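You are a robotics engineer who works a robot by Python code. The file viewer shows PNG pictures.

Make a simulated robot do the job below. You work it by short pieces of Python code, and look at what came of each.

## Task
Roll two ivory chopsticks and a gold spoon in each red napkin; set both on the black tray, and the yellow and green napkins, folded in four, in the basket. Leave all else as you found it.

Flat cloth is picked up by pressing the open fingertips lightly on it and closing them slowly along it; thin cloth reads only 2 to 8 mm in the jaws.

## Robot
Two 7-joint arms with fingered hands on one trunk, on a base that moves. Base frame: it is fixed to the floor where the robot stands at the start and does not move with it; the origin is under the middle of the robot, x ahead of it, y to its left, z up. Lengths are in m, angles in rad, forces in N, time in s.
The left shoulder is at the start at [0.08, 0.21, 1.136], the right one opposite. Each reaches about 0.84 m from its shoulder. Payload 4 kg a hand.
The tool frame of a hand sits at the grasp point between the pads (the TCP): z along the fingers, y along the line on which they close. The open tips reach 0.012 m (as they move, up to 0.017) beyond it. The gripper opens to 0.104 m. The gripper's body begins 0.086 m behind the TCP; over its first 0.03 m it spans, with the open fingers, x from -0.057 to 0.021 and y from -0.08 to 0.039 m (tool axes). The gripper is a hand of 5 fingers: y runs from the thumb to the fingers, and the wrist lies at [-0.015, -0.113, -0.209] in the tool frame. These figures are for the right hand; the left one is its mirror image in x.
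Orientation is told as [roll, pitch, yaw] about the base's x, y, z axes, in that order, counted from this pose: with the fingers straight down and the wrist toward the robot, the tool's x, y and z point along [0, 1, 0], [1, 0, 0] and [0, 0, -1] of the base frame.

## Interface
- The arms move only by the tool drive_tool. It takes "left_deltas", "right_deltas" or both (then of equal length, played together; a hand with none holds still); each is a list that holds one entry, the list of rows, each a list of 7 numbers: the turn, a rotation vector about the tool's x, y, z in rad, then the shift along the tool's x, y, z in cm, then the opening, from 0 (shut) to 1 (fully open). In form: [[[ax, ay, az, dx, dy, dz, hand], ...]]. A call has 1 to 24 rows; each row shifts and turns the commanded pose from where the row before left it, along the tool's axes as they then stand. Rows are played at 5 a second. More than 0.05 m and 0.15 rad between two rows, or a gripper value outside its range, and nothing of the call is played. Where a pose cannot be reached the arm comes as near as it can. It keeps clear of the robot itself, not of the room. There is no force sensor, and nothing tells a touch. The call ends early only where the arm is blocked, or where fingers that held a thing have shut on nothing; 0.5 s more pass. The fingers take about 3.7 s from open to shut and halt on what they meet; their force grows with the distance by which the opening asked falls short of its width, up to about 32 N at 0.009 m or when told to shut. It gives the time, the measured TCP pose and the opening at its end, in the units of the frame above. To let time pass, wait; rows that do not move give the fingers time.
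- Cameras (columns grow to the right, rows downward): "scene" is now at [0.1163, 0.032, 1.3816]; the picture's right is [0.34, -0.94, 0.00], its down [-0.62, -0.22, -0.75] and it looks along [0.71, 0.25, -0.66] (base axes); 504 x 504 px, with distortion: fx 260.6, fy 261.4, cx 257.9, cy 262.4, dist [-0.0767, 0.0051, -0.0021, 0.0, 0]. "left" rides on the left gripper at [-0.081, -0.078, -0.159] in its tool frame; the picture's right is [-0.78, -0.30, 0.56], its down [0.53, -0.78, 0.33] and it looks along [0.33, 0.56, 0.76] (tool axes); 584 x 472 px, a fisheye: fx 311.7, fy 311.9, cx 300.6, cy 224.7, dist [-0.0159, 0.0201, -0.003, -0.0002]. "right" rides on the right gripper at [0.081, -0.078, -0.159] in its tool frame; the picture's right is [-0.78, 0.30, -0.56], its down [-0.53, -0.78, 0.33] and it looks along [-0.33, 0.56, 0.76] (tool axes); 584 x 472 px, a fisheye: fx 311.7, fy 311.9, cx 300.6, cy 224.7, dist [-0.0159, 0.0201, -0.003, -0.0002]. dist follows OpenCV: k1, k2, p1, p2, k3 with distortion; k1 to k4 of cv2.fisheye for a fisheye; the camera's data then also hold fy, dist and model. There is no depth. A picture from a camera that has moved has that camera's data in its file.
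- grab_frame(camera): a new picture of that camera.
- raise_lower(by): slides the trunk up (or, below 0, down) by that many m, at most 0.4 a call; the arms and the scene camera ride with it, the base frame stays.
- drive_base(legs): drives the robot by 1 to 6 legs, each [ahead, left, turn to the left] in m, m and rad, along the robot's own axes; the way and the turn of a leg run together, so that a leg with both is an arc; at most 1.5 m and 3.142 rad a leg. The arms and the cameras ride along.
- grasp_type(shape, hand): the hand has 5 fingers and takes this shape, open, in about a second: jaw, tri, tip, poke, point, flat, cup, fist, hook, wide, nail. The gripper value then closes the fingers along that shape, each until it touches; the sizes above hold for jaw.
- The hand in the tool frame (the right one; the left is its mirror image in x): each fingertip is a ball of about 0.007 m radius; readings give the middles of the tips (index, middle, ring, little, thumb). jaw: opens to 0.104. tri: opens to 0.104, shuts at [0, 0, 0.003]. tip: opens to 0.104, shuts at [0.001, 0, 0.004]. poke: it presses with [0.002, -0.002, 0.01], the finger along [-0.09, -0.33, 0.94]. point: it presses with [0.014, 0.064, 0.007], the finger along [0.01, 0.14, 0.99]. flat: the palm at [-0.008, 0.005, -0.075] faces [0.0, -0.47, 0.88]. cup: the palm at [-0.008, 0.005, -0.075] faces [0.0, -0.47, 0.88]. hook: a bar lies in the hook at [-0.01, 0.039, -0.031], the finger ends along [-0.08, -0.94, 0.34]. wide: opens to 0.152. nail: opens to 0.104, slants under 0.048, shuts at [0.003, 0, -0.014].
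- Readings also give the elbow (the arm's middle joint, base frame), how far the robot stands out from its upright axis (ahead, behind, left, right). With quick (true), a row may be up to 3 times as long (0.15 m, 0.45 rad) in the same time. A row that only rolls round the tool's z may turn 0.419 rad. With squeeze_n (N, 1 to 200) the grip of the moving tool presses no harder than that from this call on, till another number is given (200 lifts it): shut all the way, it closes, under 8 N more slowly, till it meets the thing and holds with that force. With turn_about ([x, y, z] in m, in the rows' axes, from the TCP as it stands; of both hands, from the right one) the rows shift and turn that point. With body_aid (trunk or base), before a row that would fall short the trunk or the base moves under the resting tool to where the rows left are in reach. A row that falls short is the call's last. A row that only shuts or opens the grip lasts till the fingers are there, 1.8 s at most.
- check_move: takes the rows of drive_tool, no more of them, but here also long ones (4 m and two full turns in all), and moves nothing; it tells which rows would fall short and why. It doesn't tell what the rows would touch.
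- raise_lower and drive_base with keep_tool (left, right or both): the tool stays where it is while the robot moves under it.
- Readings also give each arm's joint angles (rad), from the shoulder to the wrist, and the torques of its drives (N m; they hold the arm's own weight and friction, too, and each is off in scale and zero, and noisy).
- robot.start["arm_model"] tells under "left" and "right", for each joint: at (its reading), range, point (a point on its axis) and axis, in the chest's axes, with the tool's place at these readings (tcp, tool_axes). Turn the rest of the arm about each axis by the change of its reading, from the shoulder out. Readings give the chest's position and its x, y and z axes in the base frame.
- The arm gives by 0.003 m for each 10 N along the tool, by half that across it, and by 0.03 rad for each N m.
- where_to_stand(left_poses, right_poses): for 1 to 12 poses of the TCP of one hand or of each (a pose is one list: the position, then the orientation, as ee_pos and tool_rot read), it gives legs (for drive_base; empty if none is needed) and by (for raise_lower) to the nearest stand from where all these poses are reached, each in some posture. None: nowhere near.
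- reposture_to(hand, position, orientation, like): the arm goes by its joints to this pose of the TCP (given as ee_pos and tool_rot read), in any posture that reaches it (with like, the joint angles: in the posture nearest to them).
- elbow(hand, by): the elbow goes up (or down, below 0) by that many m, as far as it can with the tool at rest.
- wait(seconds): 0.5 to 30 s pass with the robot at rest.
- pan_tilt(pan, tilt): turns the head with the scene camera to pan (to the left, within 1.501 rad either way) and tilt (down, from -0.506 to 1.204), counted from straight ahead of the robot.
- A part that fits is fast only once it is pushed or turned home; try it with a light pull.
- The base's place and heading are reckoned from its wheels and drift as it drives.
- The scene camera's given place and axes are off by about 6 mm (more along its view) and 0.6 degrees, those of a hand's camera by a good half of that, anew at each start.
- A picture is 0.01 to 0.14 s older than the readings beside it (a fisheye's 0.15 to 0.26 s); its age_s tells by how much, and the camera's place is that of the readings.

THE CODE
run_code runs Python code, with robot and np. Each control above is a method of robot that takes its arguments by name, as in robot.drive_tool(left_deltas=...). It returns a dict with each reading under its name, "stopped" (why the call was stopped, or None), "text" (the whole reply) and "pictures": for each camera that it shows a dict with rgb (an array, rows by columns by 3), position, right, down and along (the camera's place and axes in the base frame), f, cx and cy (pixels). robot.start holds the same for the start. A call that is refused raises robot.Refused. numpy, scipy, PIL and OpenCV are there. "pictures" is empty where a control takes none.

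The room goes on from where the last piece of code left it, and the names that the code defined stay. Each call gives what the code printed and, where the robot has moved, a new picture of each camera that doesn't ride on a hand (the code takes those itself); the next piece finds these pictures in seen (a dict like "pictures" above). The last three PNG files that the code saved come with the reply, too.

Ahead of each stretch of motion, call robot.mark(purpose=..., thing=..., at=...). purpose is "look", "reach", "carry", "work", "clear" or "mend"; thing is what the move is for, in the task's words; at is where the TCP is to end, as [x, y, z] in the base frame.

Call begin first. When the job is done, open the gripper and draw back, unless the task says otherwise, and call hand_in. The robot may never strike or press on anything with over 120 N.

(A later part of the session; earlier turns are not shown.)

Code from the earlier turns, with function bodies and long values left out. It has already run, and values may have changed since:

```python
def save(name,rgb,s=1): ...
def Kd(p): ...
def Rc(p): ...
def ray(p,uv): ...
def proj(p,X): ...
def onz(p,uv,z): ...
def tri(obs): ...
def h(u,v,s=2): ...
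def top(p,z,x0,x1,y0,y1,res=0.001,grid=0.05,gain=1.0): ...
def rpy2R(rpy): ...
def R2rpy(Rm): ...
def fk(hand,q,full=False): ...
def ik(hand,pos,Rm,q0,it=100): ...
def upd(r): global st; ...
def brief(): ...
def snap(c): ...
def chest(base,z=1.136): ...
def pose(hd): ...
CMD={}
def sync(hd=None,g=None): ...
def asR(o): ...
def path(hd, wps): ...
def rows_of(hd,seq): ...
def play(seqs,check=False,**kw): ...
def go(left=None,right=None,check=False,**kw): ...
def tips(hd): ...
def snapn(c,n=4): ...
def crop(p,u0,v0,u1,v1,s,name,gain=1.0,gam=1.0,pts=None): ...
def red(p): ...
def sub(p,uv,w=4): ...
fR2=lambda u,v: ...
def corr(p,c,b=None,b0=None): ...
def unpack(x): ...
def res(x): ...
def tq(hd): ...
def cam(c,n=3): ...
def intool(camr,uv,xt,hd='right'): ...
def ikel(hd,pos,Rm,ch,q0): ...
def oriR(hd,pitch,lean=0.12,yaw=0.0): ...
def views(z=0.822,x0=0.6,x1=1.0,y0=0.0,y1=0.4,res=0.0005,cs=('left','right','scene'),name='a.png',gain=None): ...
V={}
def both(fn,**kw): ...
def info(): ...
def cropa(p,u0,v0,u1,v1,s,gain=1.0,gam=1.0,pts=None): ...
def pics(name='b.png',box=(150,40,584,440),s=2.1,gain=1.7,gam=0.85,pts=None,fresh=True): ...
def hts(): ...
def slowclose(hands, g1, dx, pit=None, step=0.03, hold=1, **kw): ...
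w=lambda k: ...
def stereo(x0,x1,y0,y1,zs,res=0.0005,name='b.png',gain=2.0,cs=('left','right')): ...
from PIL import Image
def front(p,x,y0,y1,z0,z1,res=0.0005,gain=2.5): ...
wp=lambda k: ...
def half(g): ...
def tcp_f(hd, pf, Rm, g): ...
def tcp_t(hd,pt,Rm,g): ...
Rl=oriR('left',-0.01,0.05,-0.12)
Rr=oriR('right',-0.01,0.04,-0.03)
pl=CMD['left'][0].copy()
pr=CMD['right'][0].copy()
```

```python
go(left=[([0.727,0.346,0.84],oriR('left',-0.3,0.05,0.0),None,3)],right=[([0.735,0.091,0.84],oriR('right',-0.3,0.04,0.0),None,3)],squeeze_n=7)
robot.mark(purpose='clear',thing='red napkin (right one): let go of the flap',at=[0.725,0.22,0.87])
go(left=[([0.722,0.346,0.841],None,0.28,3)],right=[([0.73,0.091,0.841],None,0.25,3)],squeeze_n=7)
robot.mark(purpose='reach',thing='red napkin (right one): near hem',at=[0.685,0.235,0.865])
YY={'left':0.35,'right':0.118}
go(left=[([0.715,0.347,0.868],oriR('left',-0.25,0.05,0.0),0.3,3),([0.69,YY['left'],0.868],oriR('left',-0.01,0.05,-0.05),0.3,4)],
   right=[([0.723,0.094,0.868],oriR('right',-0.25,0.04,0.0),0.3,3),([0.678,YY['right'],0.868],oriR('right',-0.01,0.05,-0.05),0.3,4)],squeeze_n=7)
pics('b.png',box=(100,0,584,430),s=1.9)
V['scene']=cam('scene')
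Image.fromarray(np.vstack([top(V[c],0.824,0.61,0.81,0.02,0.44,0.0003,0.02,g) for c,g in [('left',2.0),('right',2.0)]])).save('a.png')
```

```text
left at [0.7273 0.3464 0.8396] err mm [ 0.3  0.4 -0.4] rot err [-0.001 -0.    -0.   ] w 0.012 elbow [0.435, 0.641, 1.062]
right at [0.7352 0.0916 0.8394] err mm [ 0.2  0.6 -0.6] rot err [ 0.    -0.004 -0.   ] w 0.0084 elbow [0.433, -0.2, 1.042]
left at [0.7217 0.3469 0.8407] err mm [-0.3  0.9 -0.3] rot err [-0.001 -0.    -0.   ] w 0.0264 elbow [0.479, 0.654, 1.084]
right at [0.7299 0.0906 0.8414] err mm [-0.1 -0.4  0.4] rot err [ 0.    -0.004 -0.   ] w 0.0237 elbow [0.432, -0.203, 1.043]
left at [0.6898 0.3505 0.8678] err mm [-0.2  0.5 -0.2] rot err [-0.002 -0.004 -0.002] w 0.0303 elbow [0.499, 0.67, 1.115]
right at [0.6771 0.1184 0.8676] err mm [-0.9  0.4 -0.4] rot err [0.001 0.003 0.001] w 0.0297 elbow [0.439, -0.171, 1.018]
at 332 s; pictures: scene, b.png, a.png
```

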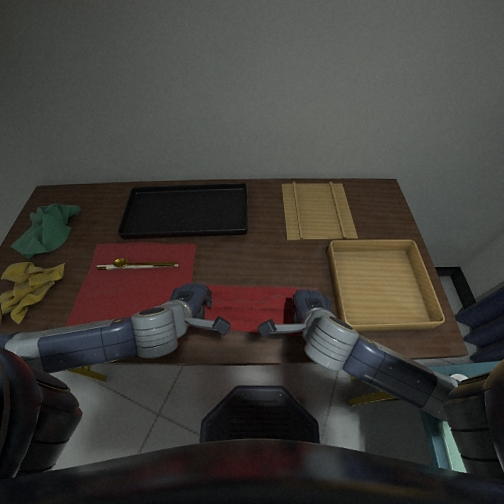

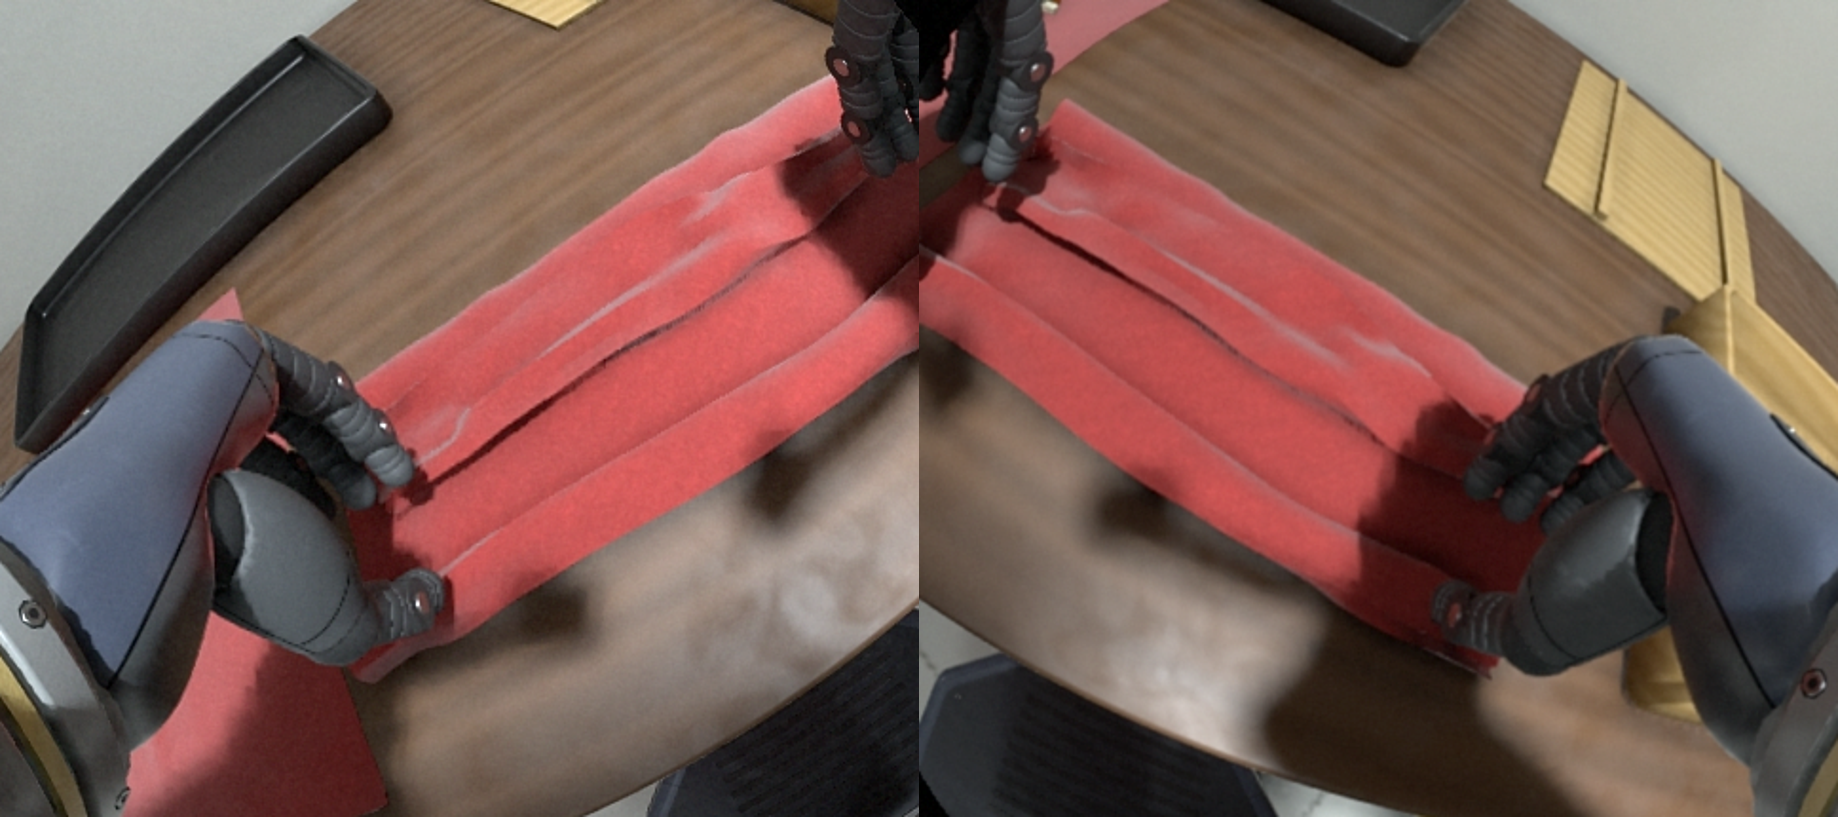

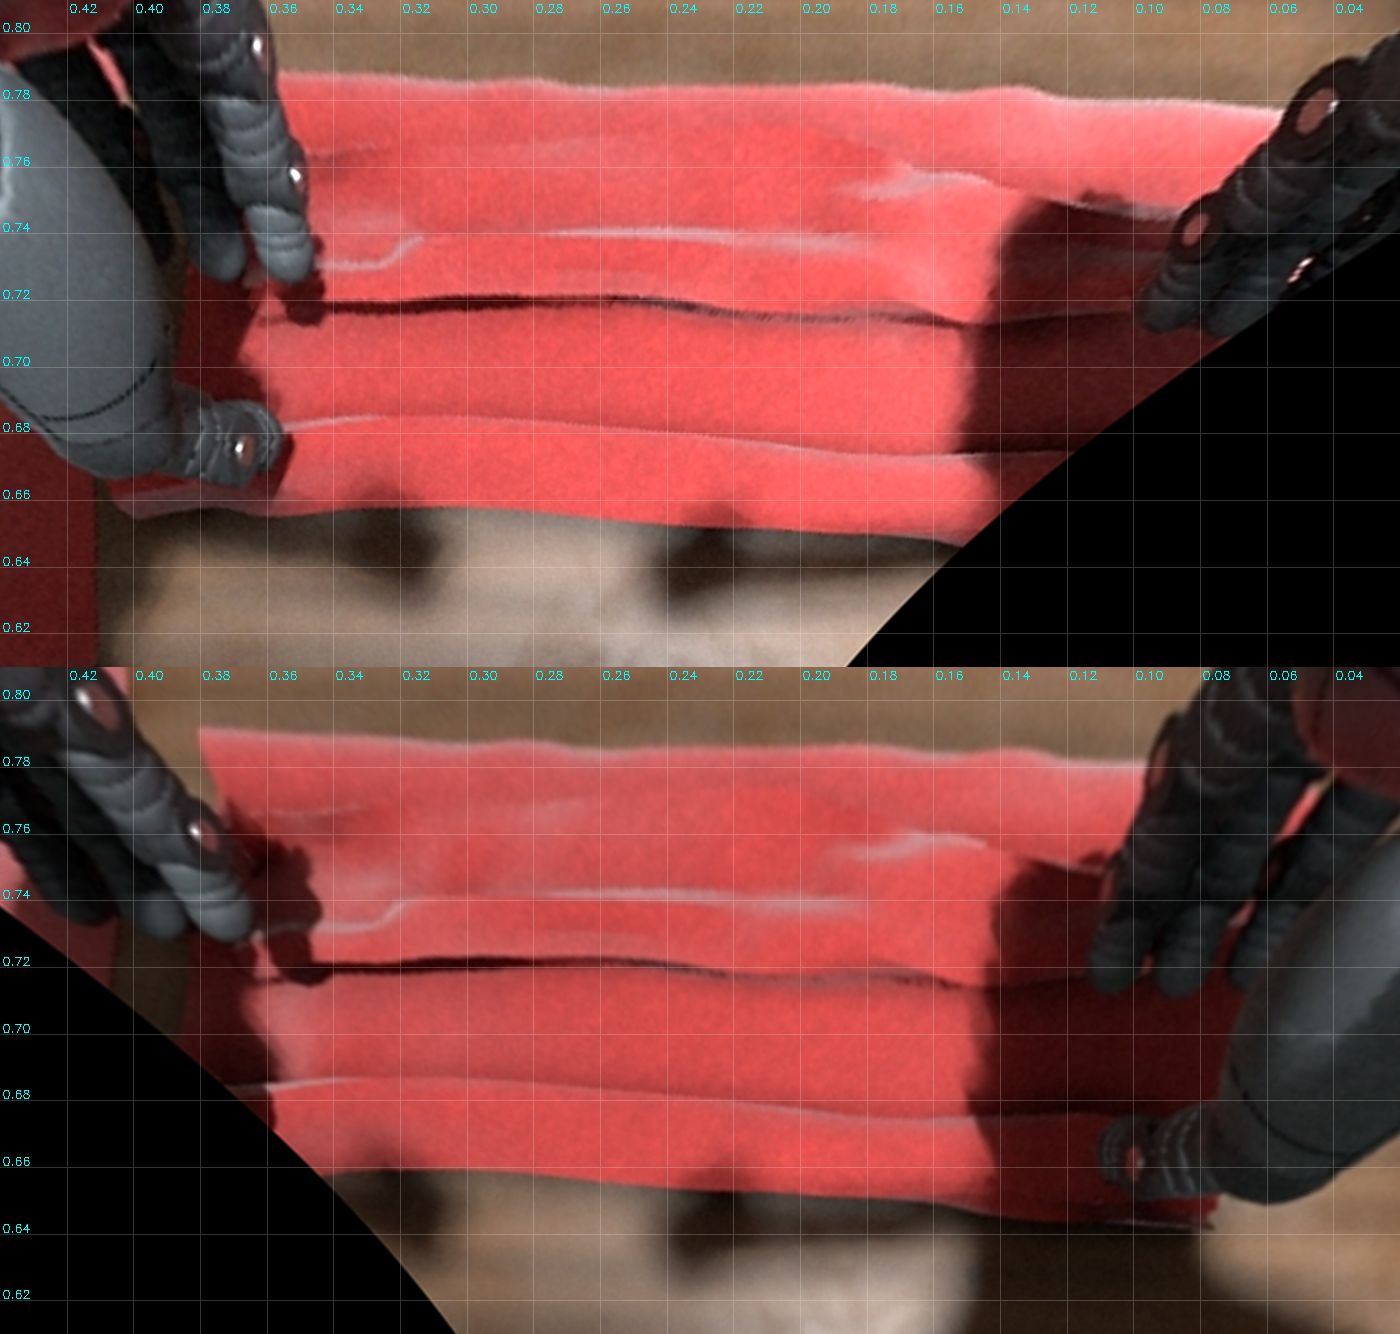

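```python
robot.mark(purpose='work',thing='red napkin (right one): open out the near hem',at=[0.66,0.235,0.829])
FX={'left':0.702,'right':0.694}
g0=0.22
R0_={k:oriR(k,0.05,0.05,-0.05) for k in FX}; R1_={k:oriR(k,-0.01,0.05,-0.05) for k in FX}
both(lambda k:[(tcp_f(k,[FX[k],YY[k],0.842],R0_[k],g0),R0_[k],g0,3),(tcp_f(k,[FX[k],YY[k],0.8255],R0_[k],g0),R0_[k],g0,3)],squeeze_n=7)
hts()
seqs={}
for k in FX:
    s=[]
    for a in np.linspace(0,1,9)[1:]:
        g=g0+a*(0.66-g0); Rm=oriR(k,0.05-0.06*min(1,a*1.3),0.05,-0.05)
        s.append((tcp_f(k,[FX[k],YY[k],0.8252],Rm,g),Rm,g))
    seqs[k]=s
play(seqs,squeeze_n=7)
hts()
pics('b.png',box=(100,0,584,430),s=1.9)
Image.fromarray(np.vstack([top(V[c],0.824,0.58,0.81,0.02,0.44,0.0004,0.02,g) for c,g in [('left',2.0),('right',2.0)]])).save('a.png')
```

```text
left at [0.6843 0.3494 0.8316] err mm [0.6 0.8 1.1] rot err [ 0.003 -0.008 -0.002] w 0.0216 elbow [0.5, 0.663, 1.105]
right at [0.6762 0.1218 0.8322] err mm [0.3 0.6 1.7] rot err [-0.001 -0.006  0.001] w 0.024 elbow [0.44, -0.168, 1.016]
left pitch 0.042 tip z [0.8287 0.8289 0.8296 0.831 ] x [0.6976 0.6997 0.6994 0.6738]
right pitch 0.044 tip z [0.8283 0.8287 0.8301 0.8306] x [0.6933 0.6938 0.6899 0.6595]
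tilt [0.001, 0.0001, 1.0]
left at [0.6609 0.3504 0.8319] err mm [0.3 0.6 3. ] rot err [-0.002 -0.004 -0.002] w 0.0732 elbow [0.48, 0.668, 1.104]
right at [0.6526 0.1236 0.8318] err mm [-0.2  1.2  2.9] rot err [ 0.004 -0.002  0.001] w 0.0738 elbow [0.465, -0.189, 1.035]
left pitch -0.014 tip z [0.8289 0.8273 0.83   0.8277] x [0.7015 0.7088 0.7046 0.6141]
right pitch -0.012 tip z [0.8281 0.8285 0.8308 0.8281] x [0.6933 0.7015 0.6919 0.6075]
tilt [0.0006, 0.0001, 1.0]
at 337 s; pictures: scene, b.png, a.png
```

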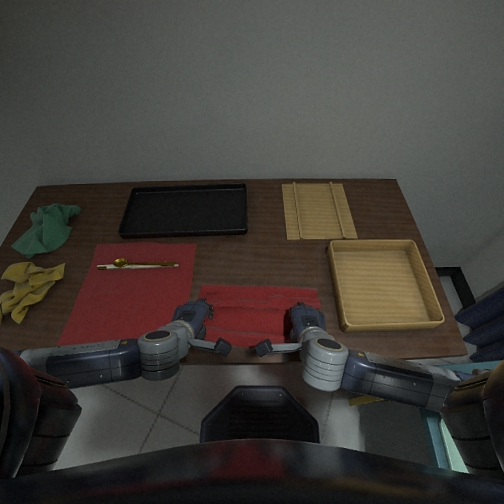

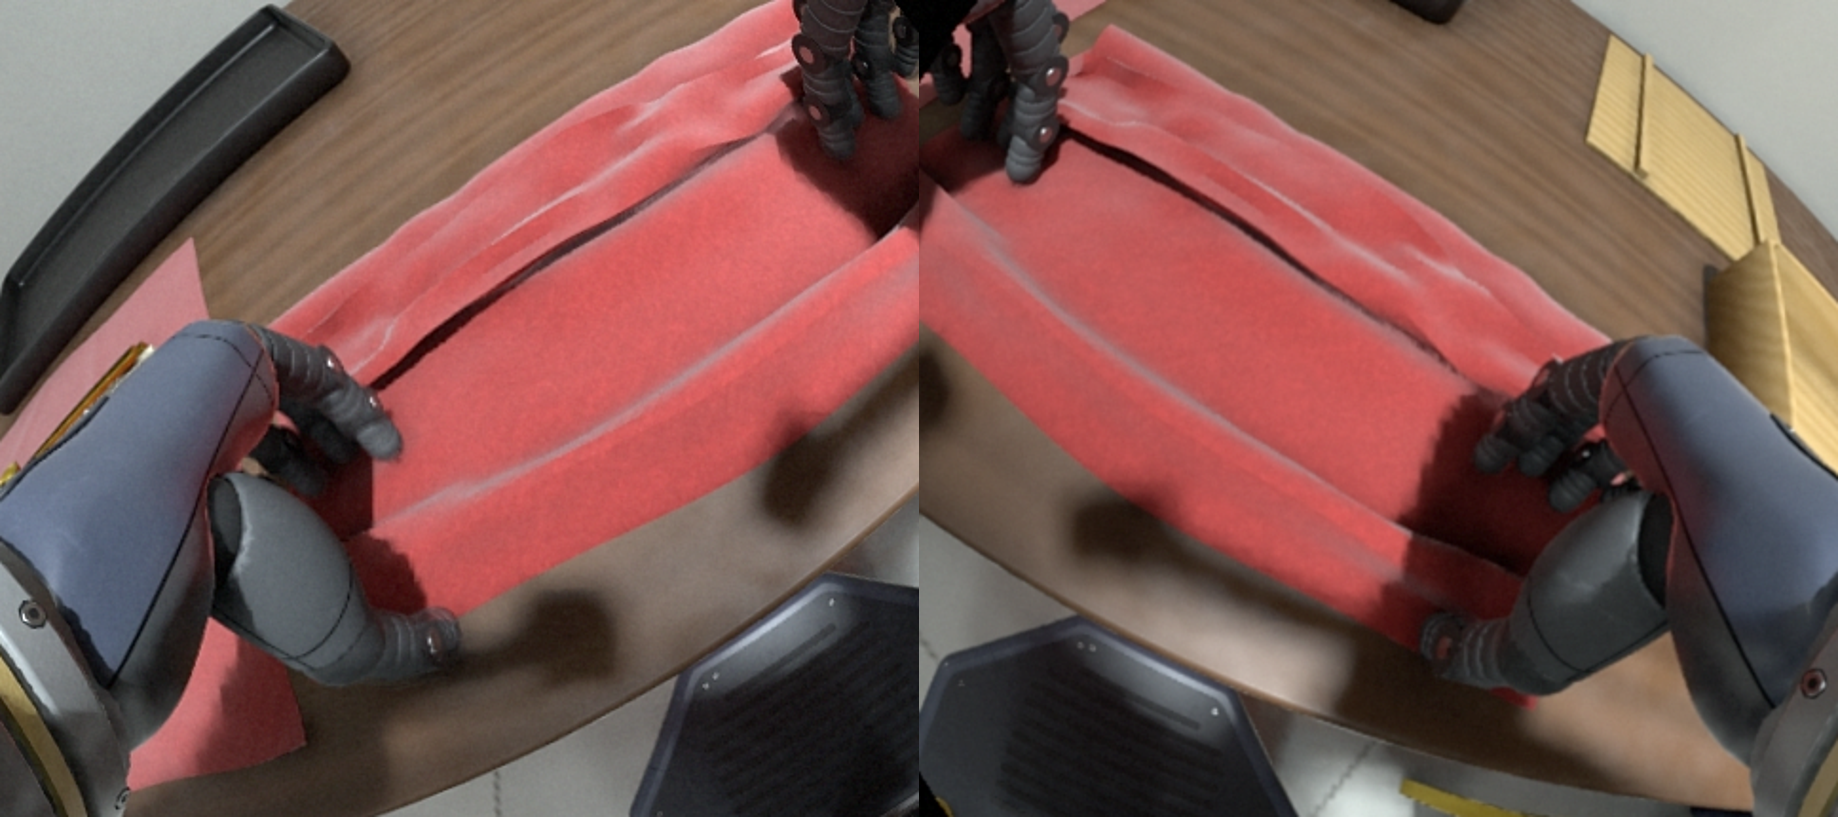

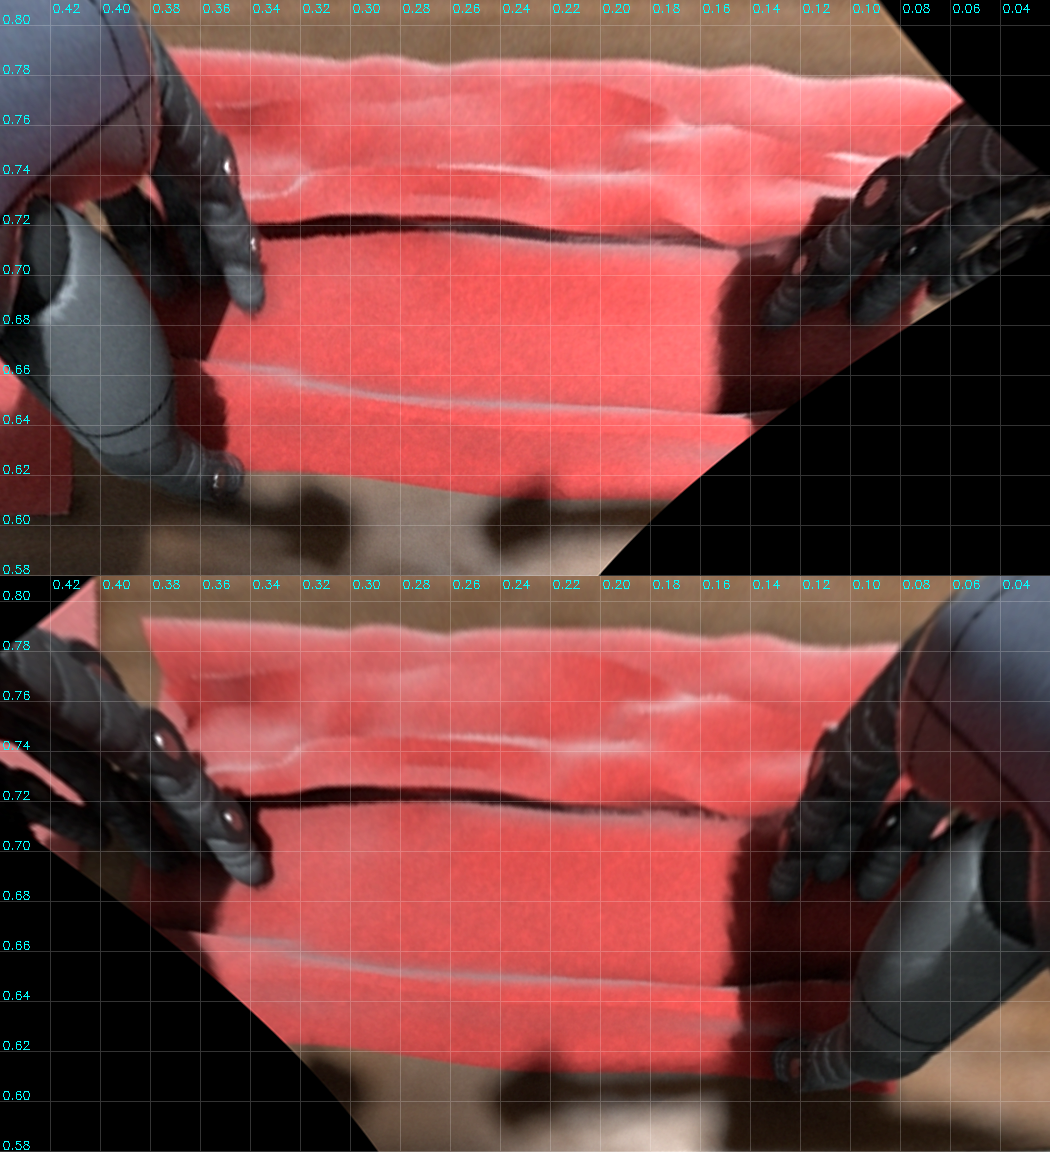

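```python
TX={'left':0.627,'right':0.615}; YY={'left':0.352,'right':0.122}
robot.mark(purpose='reach',thing='red napkin (right one): near edge',at=[0.645,0.237,0.8285])
g=0.35
def P(k,z):
    p=tcp_t(k,[TX[k],YY[k],0.826],R1_[k],g); p[2]=z; return p
wp=lambda k:[(CMD[k][0]+[0,0,0.013],None,None,2),(P(k,0.845),R1_[k],g,5),(P(k,0.844),None,None,2),(P(k,0.8285),None,None,3)]
r=both(wp,check=True)
if 'every row' in r['text']:
    both(wp,squeeze_n=7); hts()
    slowclose(['left','right'],0.13,[0.004,0,0],step=0.05,hold=1,squeeze_n=7)
    both(lambda k:[(None,None,0.0,1)],squeeze_n=7); hts()
    pics('b.png',box=(100,0,584,430),s=1.9)
```

```text
left hand would fall short: row 11 (row 11: joint 3 at its end (1 is at the shoulder); short by 0.005 m and 0.0 rad; another posture of the arm reaches the last pose; with body_aid the robot looks for a place from which the rows are in reach)
left fingertips at the last pose, as now bent (base frame): [[0.685, 0.344, 0.825], [0.695, 0.36, 0.825], [0.688, 0.377, 0.826], [0.689, 0.393, 0.838], [0.616, 0.353, 0.825]]
right fingertips at the last pose, as now bent (base frame): [[0.674, 0.125, 0.825], [0.682, 0.108, 0.824], [0.672, 0.091, 0.827], [0.673, 0.077, 0.838], [0.606, 0.123, 0.825]]
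at 337 s; pictures: scene
```

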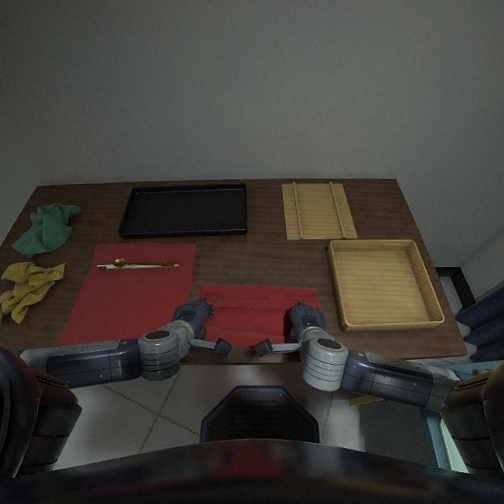

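```python
brief()
for k in ['left','right']: print(k,[j['range'] for j in robot.start['arm_model'][k]['joints']] if 'joints' in robot.start['arm_model'][k] else robot.start['arm_model'][k].keys())
```

```text
left [0.6609, 0.3504, 0.8319] [-0.052, -0.014, -0.052] w 0.0732 q [1.304, 0.953, -2.546, 2.117, -0.192, -1.121, 1.532] elb [0.48, 0.668, 1.104]
right [0.6526, 0.1236, 0.8318] [0.054, -0.012, -0.049] w 0.0738 q [1.306, 0.646, -2.536, 2.072, -0.298, -1.363, 1.47] elb [0.465, -0.189, 1.035]
base [0.3457, 0.2112, 0.007] chest [0.3455, 0.2101, 1.2648] t 335.9
left dict_keys(['at', 'range', 'point', 'axis', 'slides', 'tcp', 'tool_axes'])
right dict_keys(['at', 'range', 'point', 'axis', 'slides', 'tcp', 'tool_axes'])
at 337 s; pictures: none, as the robot has not moved
```

```python
print(robot.start['arm_model']['left']['range'])
for yaw,lean in [(-0.15,0.05),(0.05,0.05),(-0.05,0.0),(-0.05,0.1)]:
    R1_['left']=oriR('left',-0.01,lean,yaw)
    print(yaw,lean,end=' '); 
    import io,contextlib
    b=io.StringIO()
    with contextlib.redirect_stdout(b): r=both(wp,check=True)
    print(r['text'].split('\n')[0][:150])
```

```text
[[-1.8675, 1.8675], [-1.15192, 2.16421], [-2.56563, 2.56563], [0.03491, 2.56563], [-2.86234, 2.86234], [-2.00713, 2.00713], [-3.00197, 3.00197]]
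-0.15 0.05 left hand would fall short: row 11 (row 11: joint 3 at its end (1 is at the shoulder); short by 0.008 m and 0.0 rad; another posture of the arm reache
0.05 0.05 left hand would fall short: row 11 (row 11: joint 3 at its end (1 is at the shoulder); short by 0.008 m and 0.0 rad; another posture of the arm reache
-0.05 0.0 left hand would fall short: row 12 (row 12: joint 3 at its end (1 is at the shoulder); short by 0.004 m and 0.0 rad; another posture of the arm reache
-0.05 0.1 left hand would fall short: row 11 (row 11: joint 3 at its end (1 is at the shoulder); short by 0.005 m and 0.0 rad; another posture of the arm reache
at 337 s; pictures: scene
```

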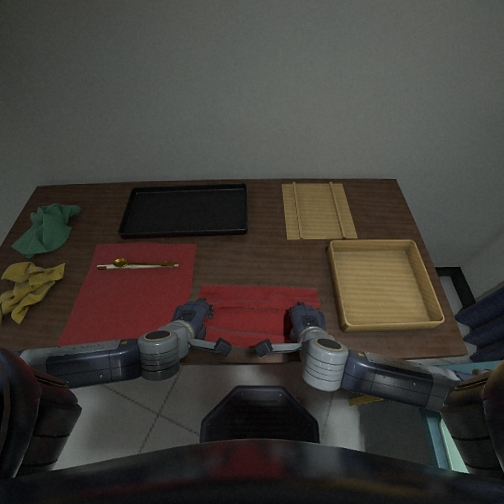

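```python
R1_['left']=oriR('left',-0.01,0.03,-0.05); TX={'left':0.634,'right':0.616}
r=both(wp,check=True)
if 'every row' in r['text']:
    both(wp,squeeze_n=7); hts()
    slowclose(['left','right'],0.13,[0.004,0,0],step=0.05,hold=1,squeeze_n=7)
    both(lambda k:[(None,None,0.0,1)],squeeze_n=7); hts()
    pics('b.png',box=(100,0,584,430),s=1.9)
```

```text
every row is in reach
left fingertips at the last pose, as now bent (base frame): [[0.692, 0.344, 0.825], [0.702, 0.36, 0.825], [0.695, 0.377, 0.827], [0.696, 0.393, 0.839], [0.623, 0.353, 0.825]]
right fingertips at the last pose, as now bent (base frame): [[0.675, 0.125, 0.825], [0.683, 0.108, 0.824], [0.673, 0.091, 0.827], [0.675, 0.077, 0.839], [0.607, 0.123, 0.825]]
left at [0.6597 0.3511 0.8322] err mm [-0.4  0.3  3.7] rot err [-0.    -0.004 -0.001] w 0.0375 elbow [0.485, 0.666, 1.103]
right at [0.6415 0.1218 0.8322] err mm [-0.6  1.2  3.7] rot err [ 0.004 -0.004  0.001] w 0.0369 elbow [0.488, -0.197, 1.048]
left pitch -0.014 tip z [0.8294 0.8277 0.831  0.8299] x [0.6841 0.6853 0.6875 0.6345]
right pitch -0.014 tip z [0.829  0.8274 0.8311 0.828 ] x [0.6672 0.6658 0.6657 0.6162]
tilt [0.0001, 0.0001, 1.0]
left at [0.6653 0.3506 0.8306] err mm [ 1.2 -0.2  2.1] rot err [-0.001 -0.011 -0.001] w 0.0168 elbow [0.486, 0.665, 1.102]
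right at [0.6461 0.1212 0.8305] err mm [-0.   0.6  2. ] rot err [ 0.002 -0.009 -0.001] w 0.018 elbow [0.488, -0.197, 1.047]
left at [0.6651 0.3506 0.8306] err mm [ 1.  -0.2  2.1] rot err [-0.002 -0.011 -0.001] w 0.0129 elbow [0.486, 0.665, 1.102]
right at [0.6468 0.1212 0.8309] err mm [0.7 0.6 2.4] rot err [ 0.002 -0.009 -0.001] w 0.0126 elbow [0.488, -0.197, 1.047]
left pitch -0.021 tip z [0.828  0.8285 0.829  0.8304] x [0.6742 0.676  0.6736 0.659 ]
right pitch -0.019 tip z [0.8283 0.8279 0.8285 0.8296] x [0.6564 0.6586 0.6542 0.6398]
tilt [0.001, 0.0001, 1.0]
Traceback (most recent call last):
  File "code32", line 11, in pics
    if fresh: V[c]=cam(c)
                   ~~~^^^
  File "code18", line 3, in cam
    time.sleep(0.3); return corr(snapn(c,n),C[c])
                                 ~~~~~^^^^^
  File "code9", line 3, in snapn
    ims=[snap(c) for i in range(n)]; p=dict(ims[-1]); p['rgb']=np.mean([i['rgb'].astype(float) for i in ims],0).round().astype(np.uint8); P[c]=p; return p
         ~~~~^^^
  File "code6", line 13, in snap
    r=robot.grab_frame(camera=c); P[c]=r['pictures'][c]; return P[c]
                                  ~^^^
TypeError: 'function' object does not support item assignment
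at 343 s; pictures: scene
```

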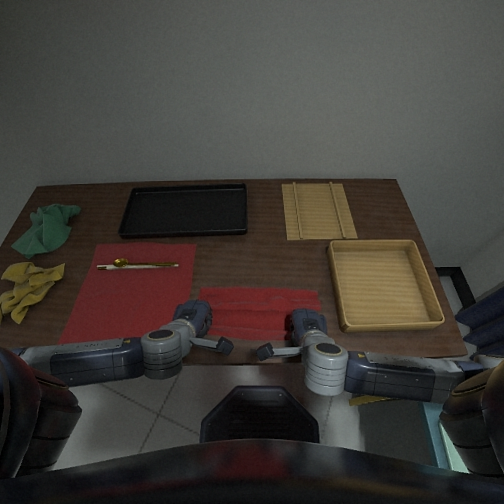

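```python
P={}
pics('b.png',box=(100,0,584,430),s=1.9)
Image.fromarray(np.vstack([top(V[c],0.824,0.60,0.83,0.02,0.44,0.0004,0.02,g_) for c,g_ in [('left',2.0),('right',2.0)]])).save('a.png')
```

```text
at 343 s; pictures: b.png, a.png
```

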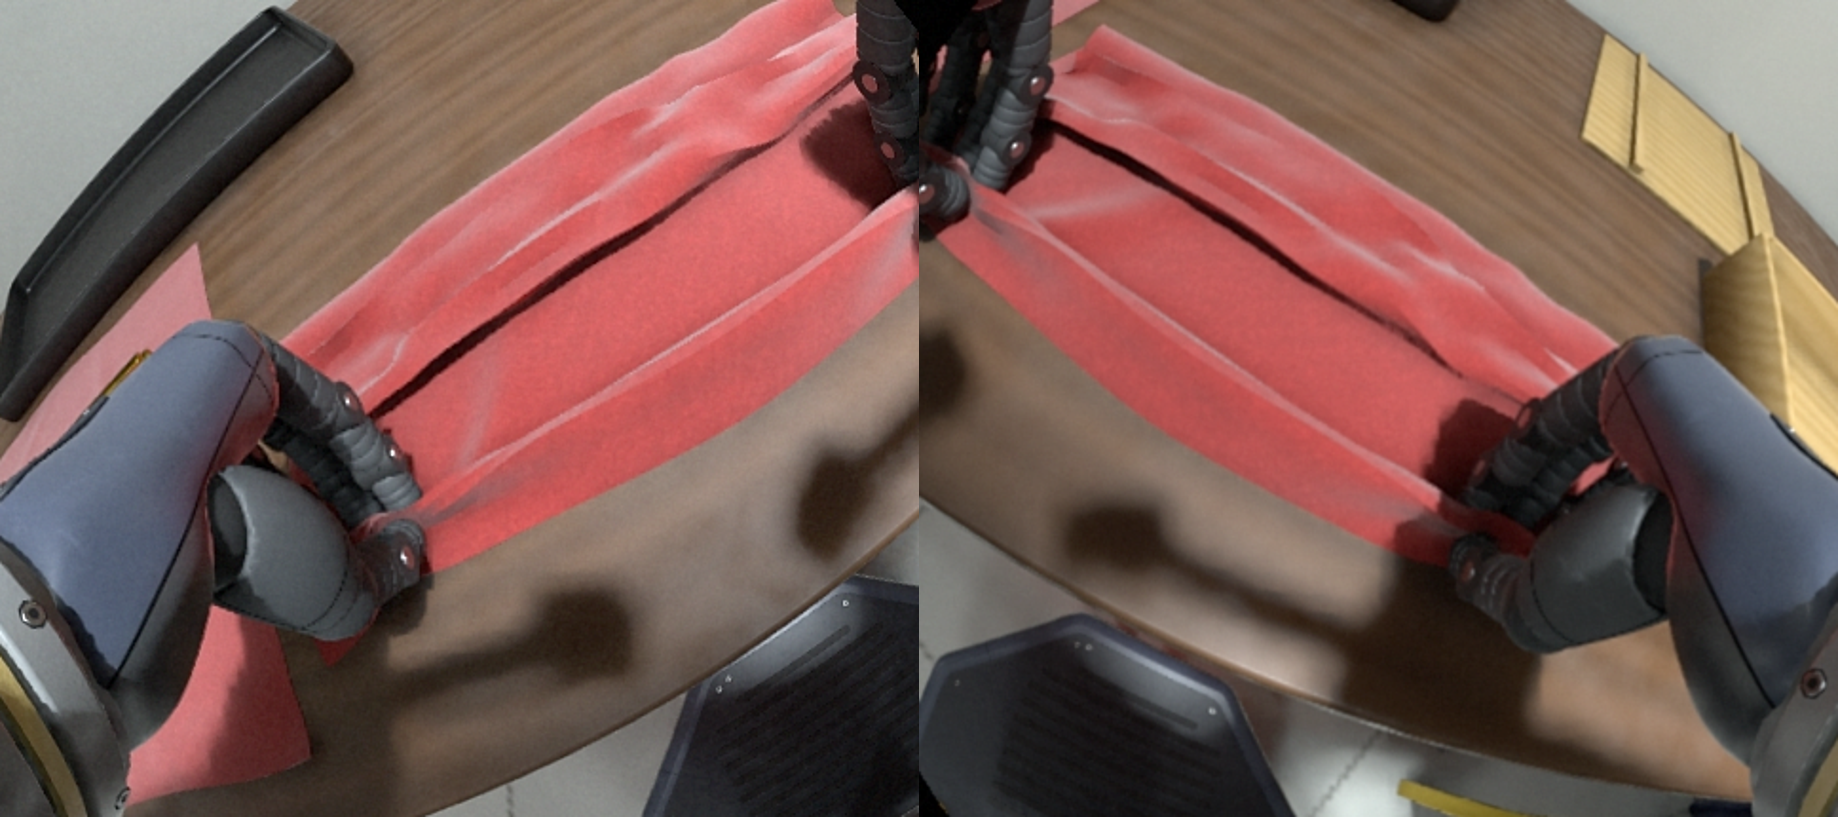

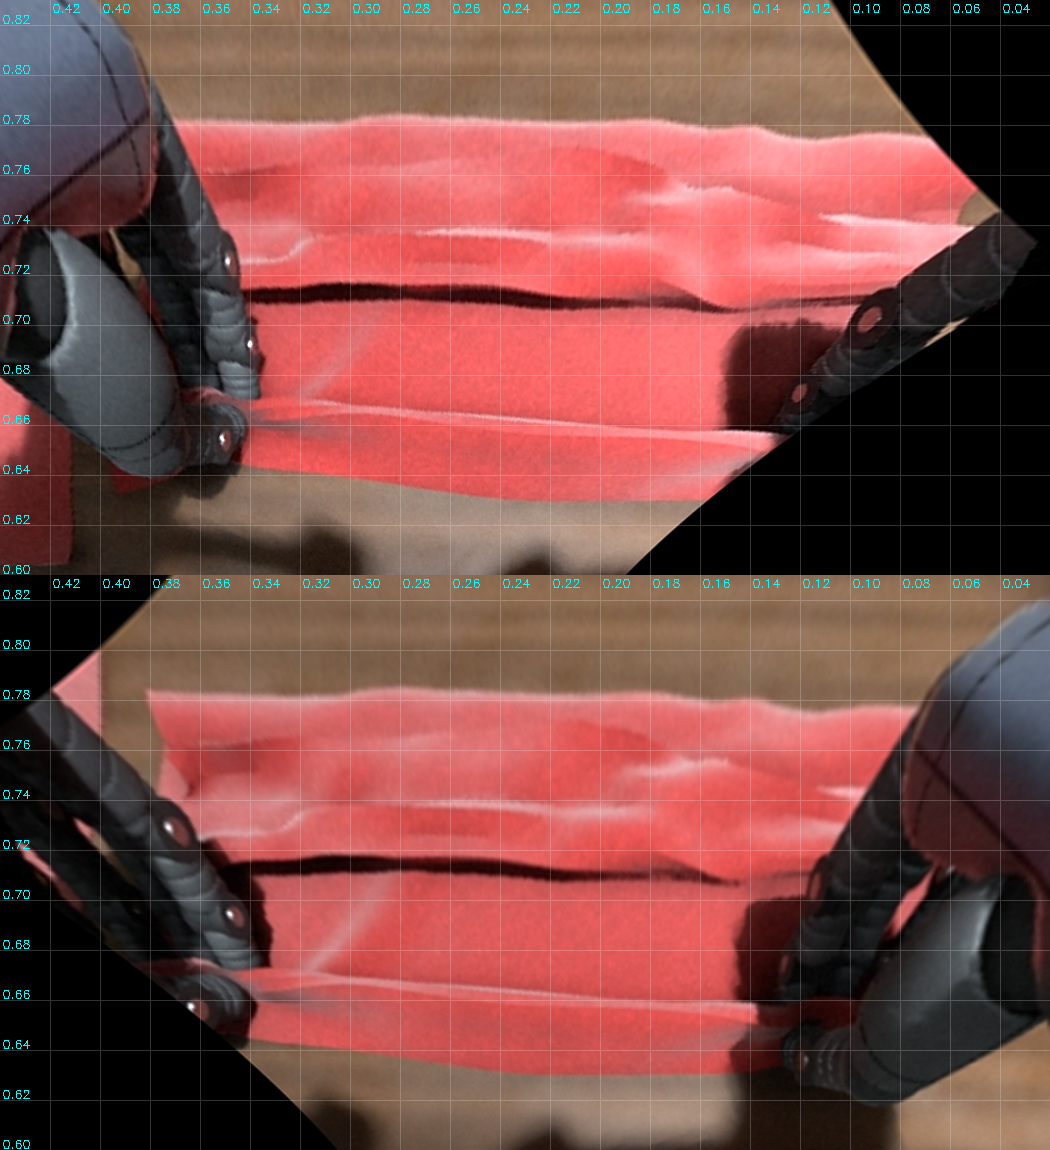

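```python
robot.mark(purpose='work',thing='red napkin (right one): roll the near side over the packet',at=[0.845,0.22,0.85])
go(left=[([0.667,0.351,0.842],None,None,2),([0.685,0.35,0.862],None,None,2),([0.73,0.346,0.888],oriR('left',0.0,0.05,-0.02),None,3),([0.79,0.34,0.895],None,None,4),([0.825,0.337,0.876],oriR('left',0.1,0.05,0.0),None,3)],
   right=[([0.649,0.121,0.843],None,None,2),([0.67,0.118,0.868],None,None,2),([0.72,0.112,0.905],oriR('right',0.0,0.05,-0.02),None,3),([0.785,0.106,0.905],None,None,4),([0.825,0.103,0.881],oriR('right',0.1,0.05,0.0),None,3)],squeeze_n=7)
pics('b.png',box=(100,40,584,470),s=1.9)
V['scene']=cam('scene')
Image.fromarray(np.hstack([top(V[c],0.826,0.68,0.92,0.0,0.42,0.0007,0.05,g_) for c,g_ in [('left',1.8),('right',1.8),('scene',2.2)]])).save('a.png')
```

```text
left at [0.825  0.3372 0.8763] err mm [0.  0.2 0.3] rot err [-0.001 -0.006  0.   ] w 0.0102 elbow [0.586, 0.626, 1.119]
right at [0.8244 0.1035 0.8817] err mm [-0.6  0.5  0.7] rot err [ 0.002 -0.009 -0.   ] w 0.0111 elbow [0.558, -0.166, 1.053]
at 346 s; pictures: scene, b.png, a.png
```

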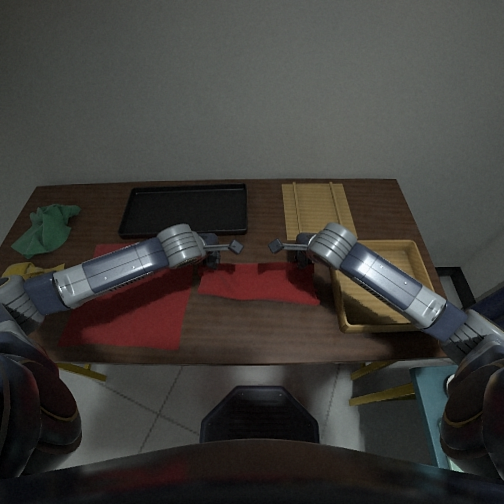

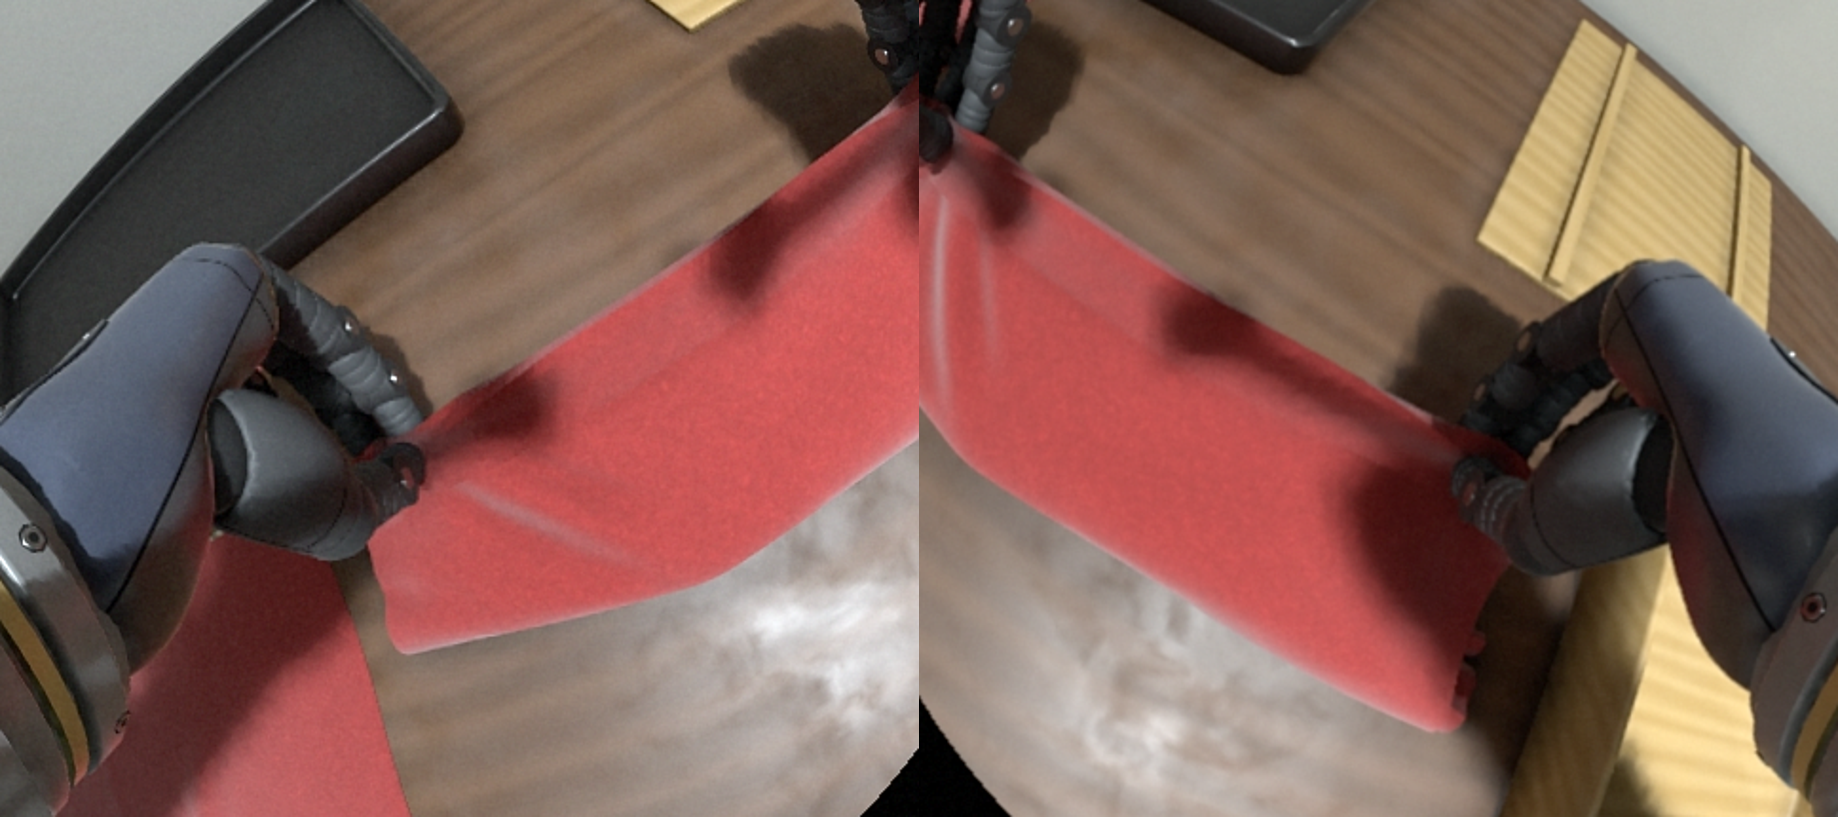

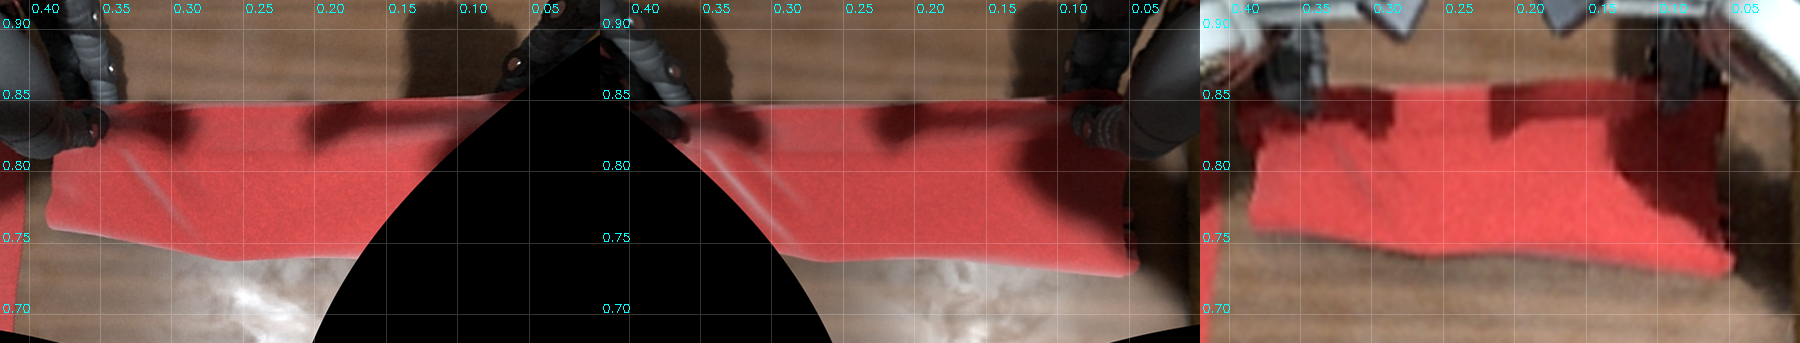

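```python
robot.mark(purpose='work',thing='red napkin (right one): roll the near side over the packet',at=[0.86,0.22,0.845])
go(left=[([0.843,0.336,0.862],oriR('left',0.2,0.05,0.0),None,3),([0.853,0.336,0.846],oriR('left',0.3,0.05,0.0),None,3)],
   right=[([0.855,0.103,0.868],oriR('right',0.2,0.05,0.0),None,3),([0.872,0.103,0.846],oriR('right',0.3,0.05,0.0),None,3)],squeeze_n=7)
pics('b.png',box=(100,40,584,470),s=1.9)
V['scene']=cam('scene')
Image.fromarray(np.hstack([top(V[c],0.826,0.68,0.92,0.0,0.42,0.0007,0.05,g_) for c,g_ in [('left',1.8),('right',1.8),('scene',2.2)]])).save('a.png')
```

```text
left at [0.8526 0.3363 0.8459] err mm [-0.4  0.3 -0.1] rot err [-0.002 -0.002 -0.001] w 0.0102 elbow [0.622, 0.598, 1.127]
right at [0.8722 0.1037 0.8465] err mm [0.2 0.7 0.5] rot err [-0.001 -0.003  0.   ] w 0.0111 elbow [0.61, -0.136, 1.073]
at 348 s; pictures: scene, b.png, a.png
```

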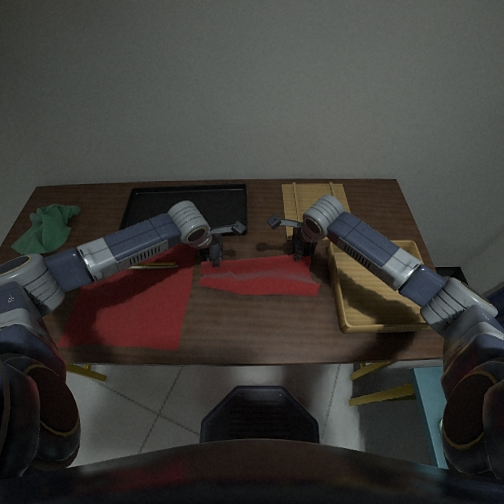

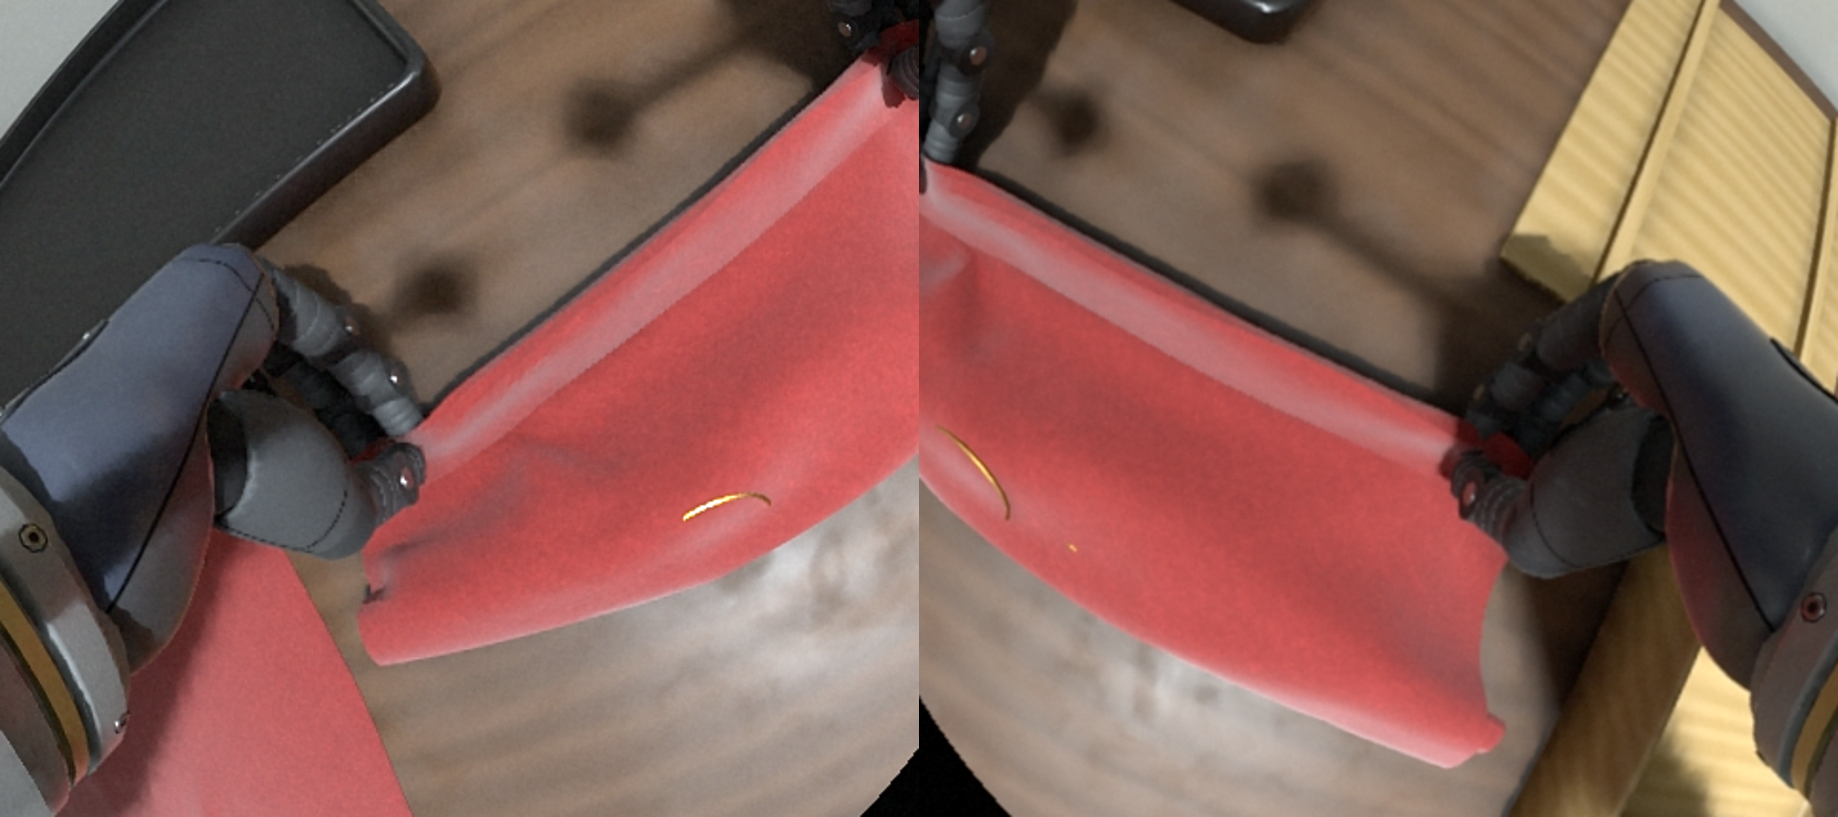

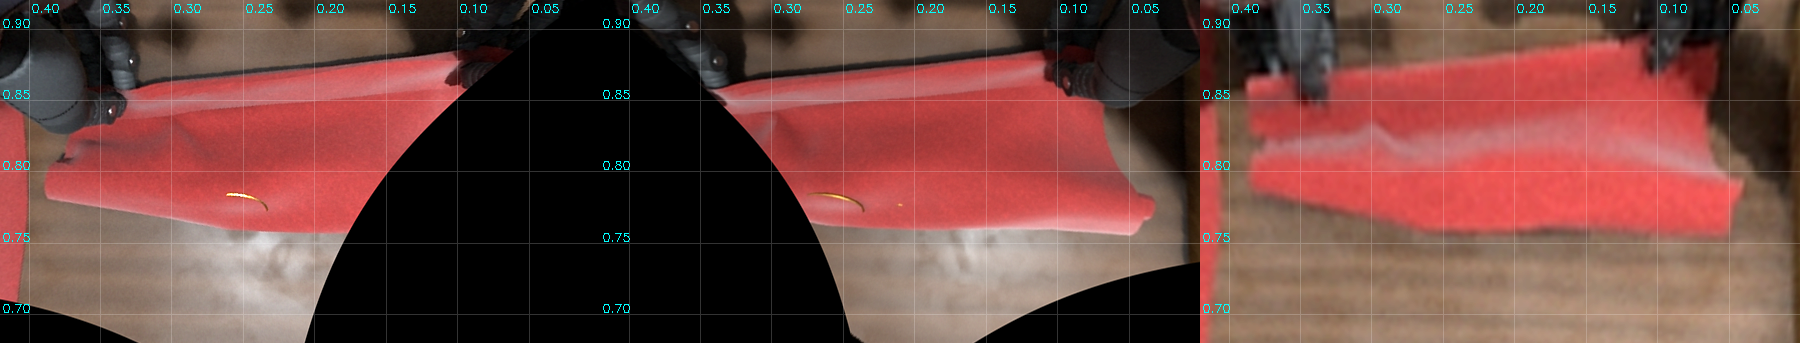

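```python
robot.mark(purpose='clear',thing='red napkin (right one): let go of the edge',at=[0.865,0.22,0.87])
go(left=[([0.858,0.336,0.843],None,0.28,3)],right=[([0.876,0.103,0.843],None,0.28,3)],squeeze_n=7)
robot.mark(purpose='reach',thing='red napkin roll',at=[0.79,0.22,0.89])
YY={'left':0.345,'right':0.09}
go(left=[([0.864,0.337,0.872],oriR('left',0.25,0.05,0.0),0.35,3),([0.80,YY['left'],0.895],oriR('left',-0.01,0.04,0.0),0.66,6)],
   right=[([0.882,0.102,0.872],oriR('right',0.25,0.05,0.0),0.35,3),([0.785,YY['right'],0.895],oriR('right',-0.01,0.04,0.0),0.66,6)],squeeze_n=7)
pics('b.png',box=(100,0,584,430),s=1.9)
V['scene']=cam('scene')
Image.fromarray(np.vstack([top(V[c],0.826,0.73,0.92,0.0,0.42,0.0003,0.02,g_) for c,g_ in [('left',2.0),('right',2.0)]])).save('a.png')
```

```text
left at [0.8582 0.3366 0.8428] err mm [ 0.2  0.6 -0.2] rot err [-0.002 -0.003  0.001] w 0.0276 elbow [0.624, 0.596, 1.126]
right at [0.8757 0.1032 0.8435] err mm [-0.3  0.2  0.5] rot err [-0.001 -0.005 -0.002] w 0.0255 elbow [0.612, -0.134, 1.072]
left at [0.7997 0.3453 0.8947] err mm [-0.3  0.3 -0.3] rot err [ 0.002 -0.002  0.003] w 0.0678 elbow [0.561, 0.643, 1.117]
right at [0.784 0.09  0.895] err mm [-1.  0.  0.] rot err [ 0.005 -0.004 -0.003] w 0.072 elbow [0.508, -0.183, 1.043]
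at 352 s; pictures: scene, b.png, a.png
```

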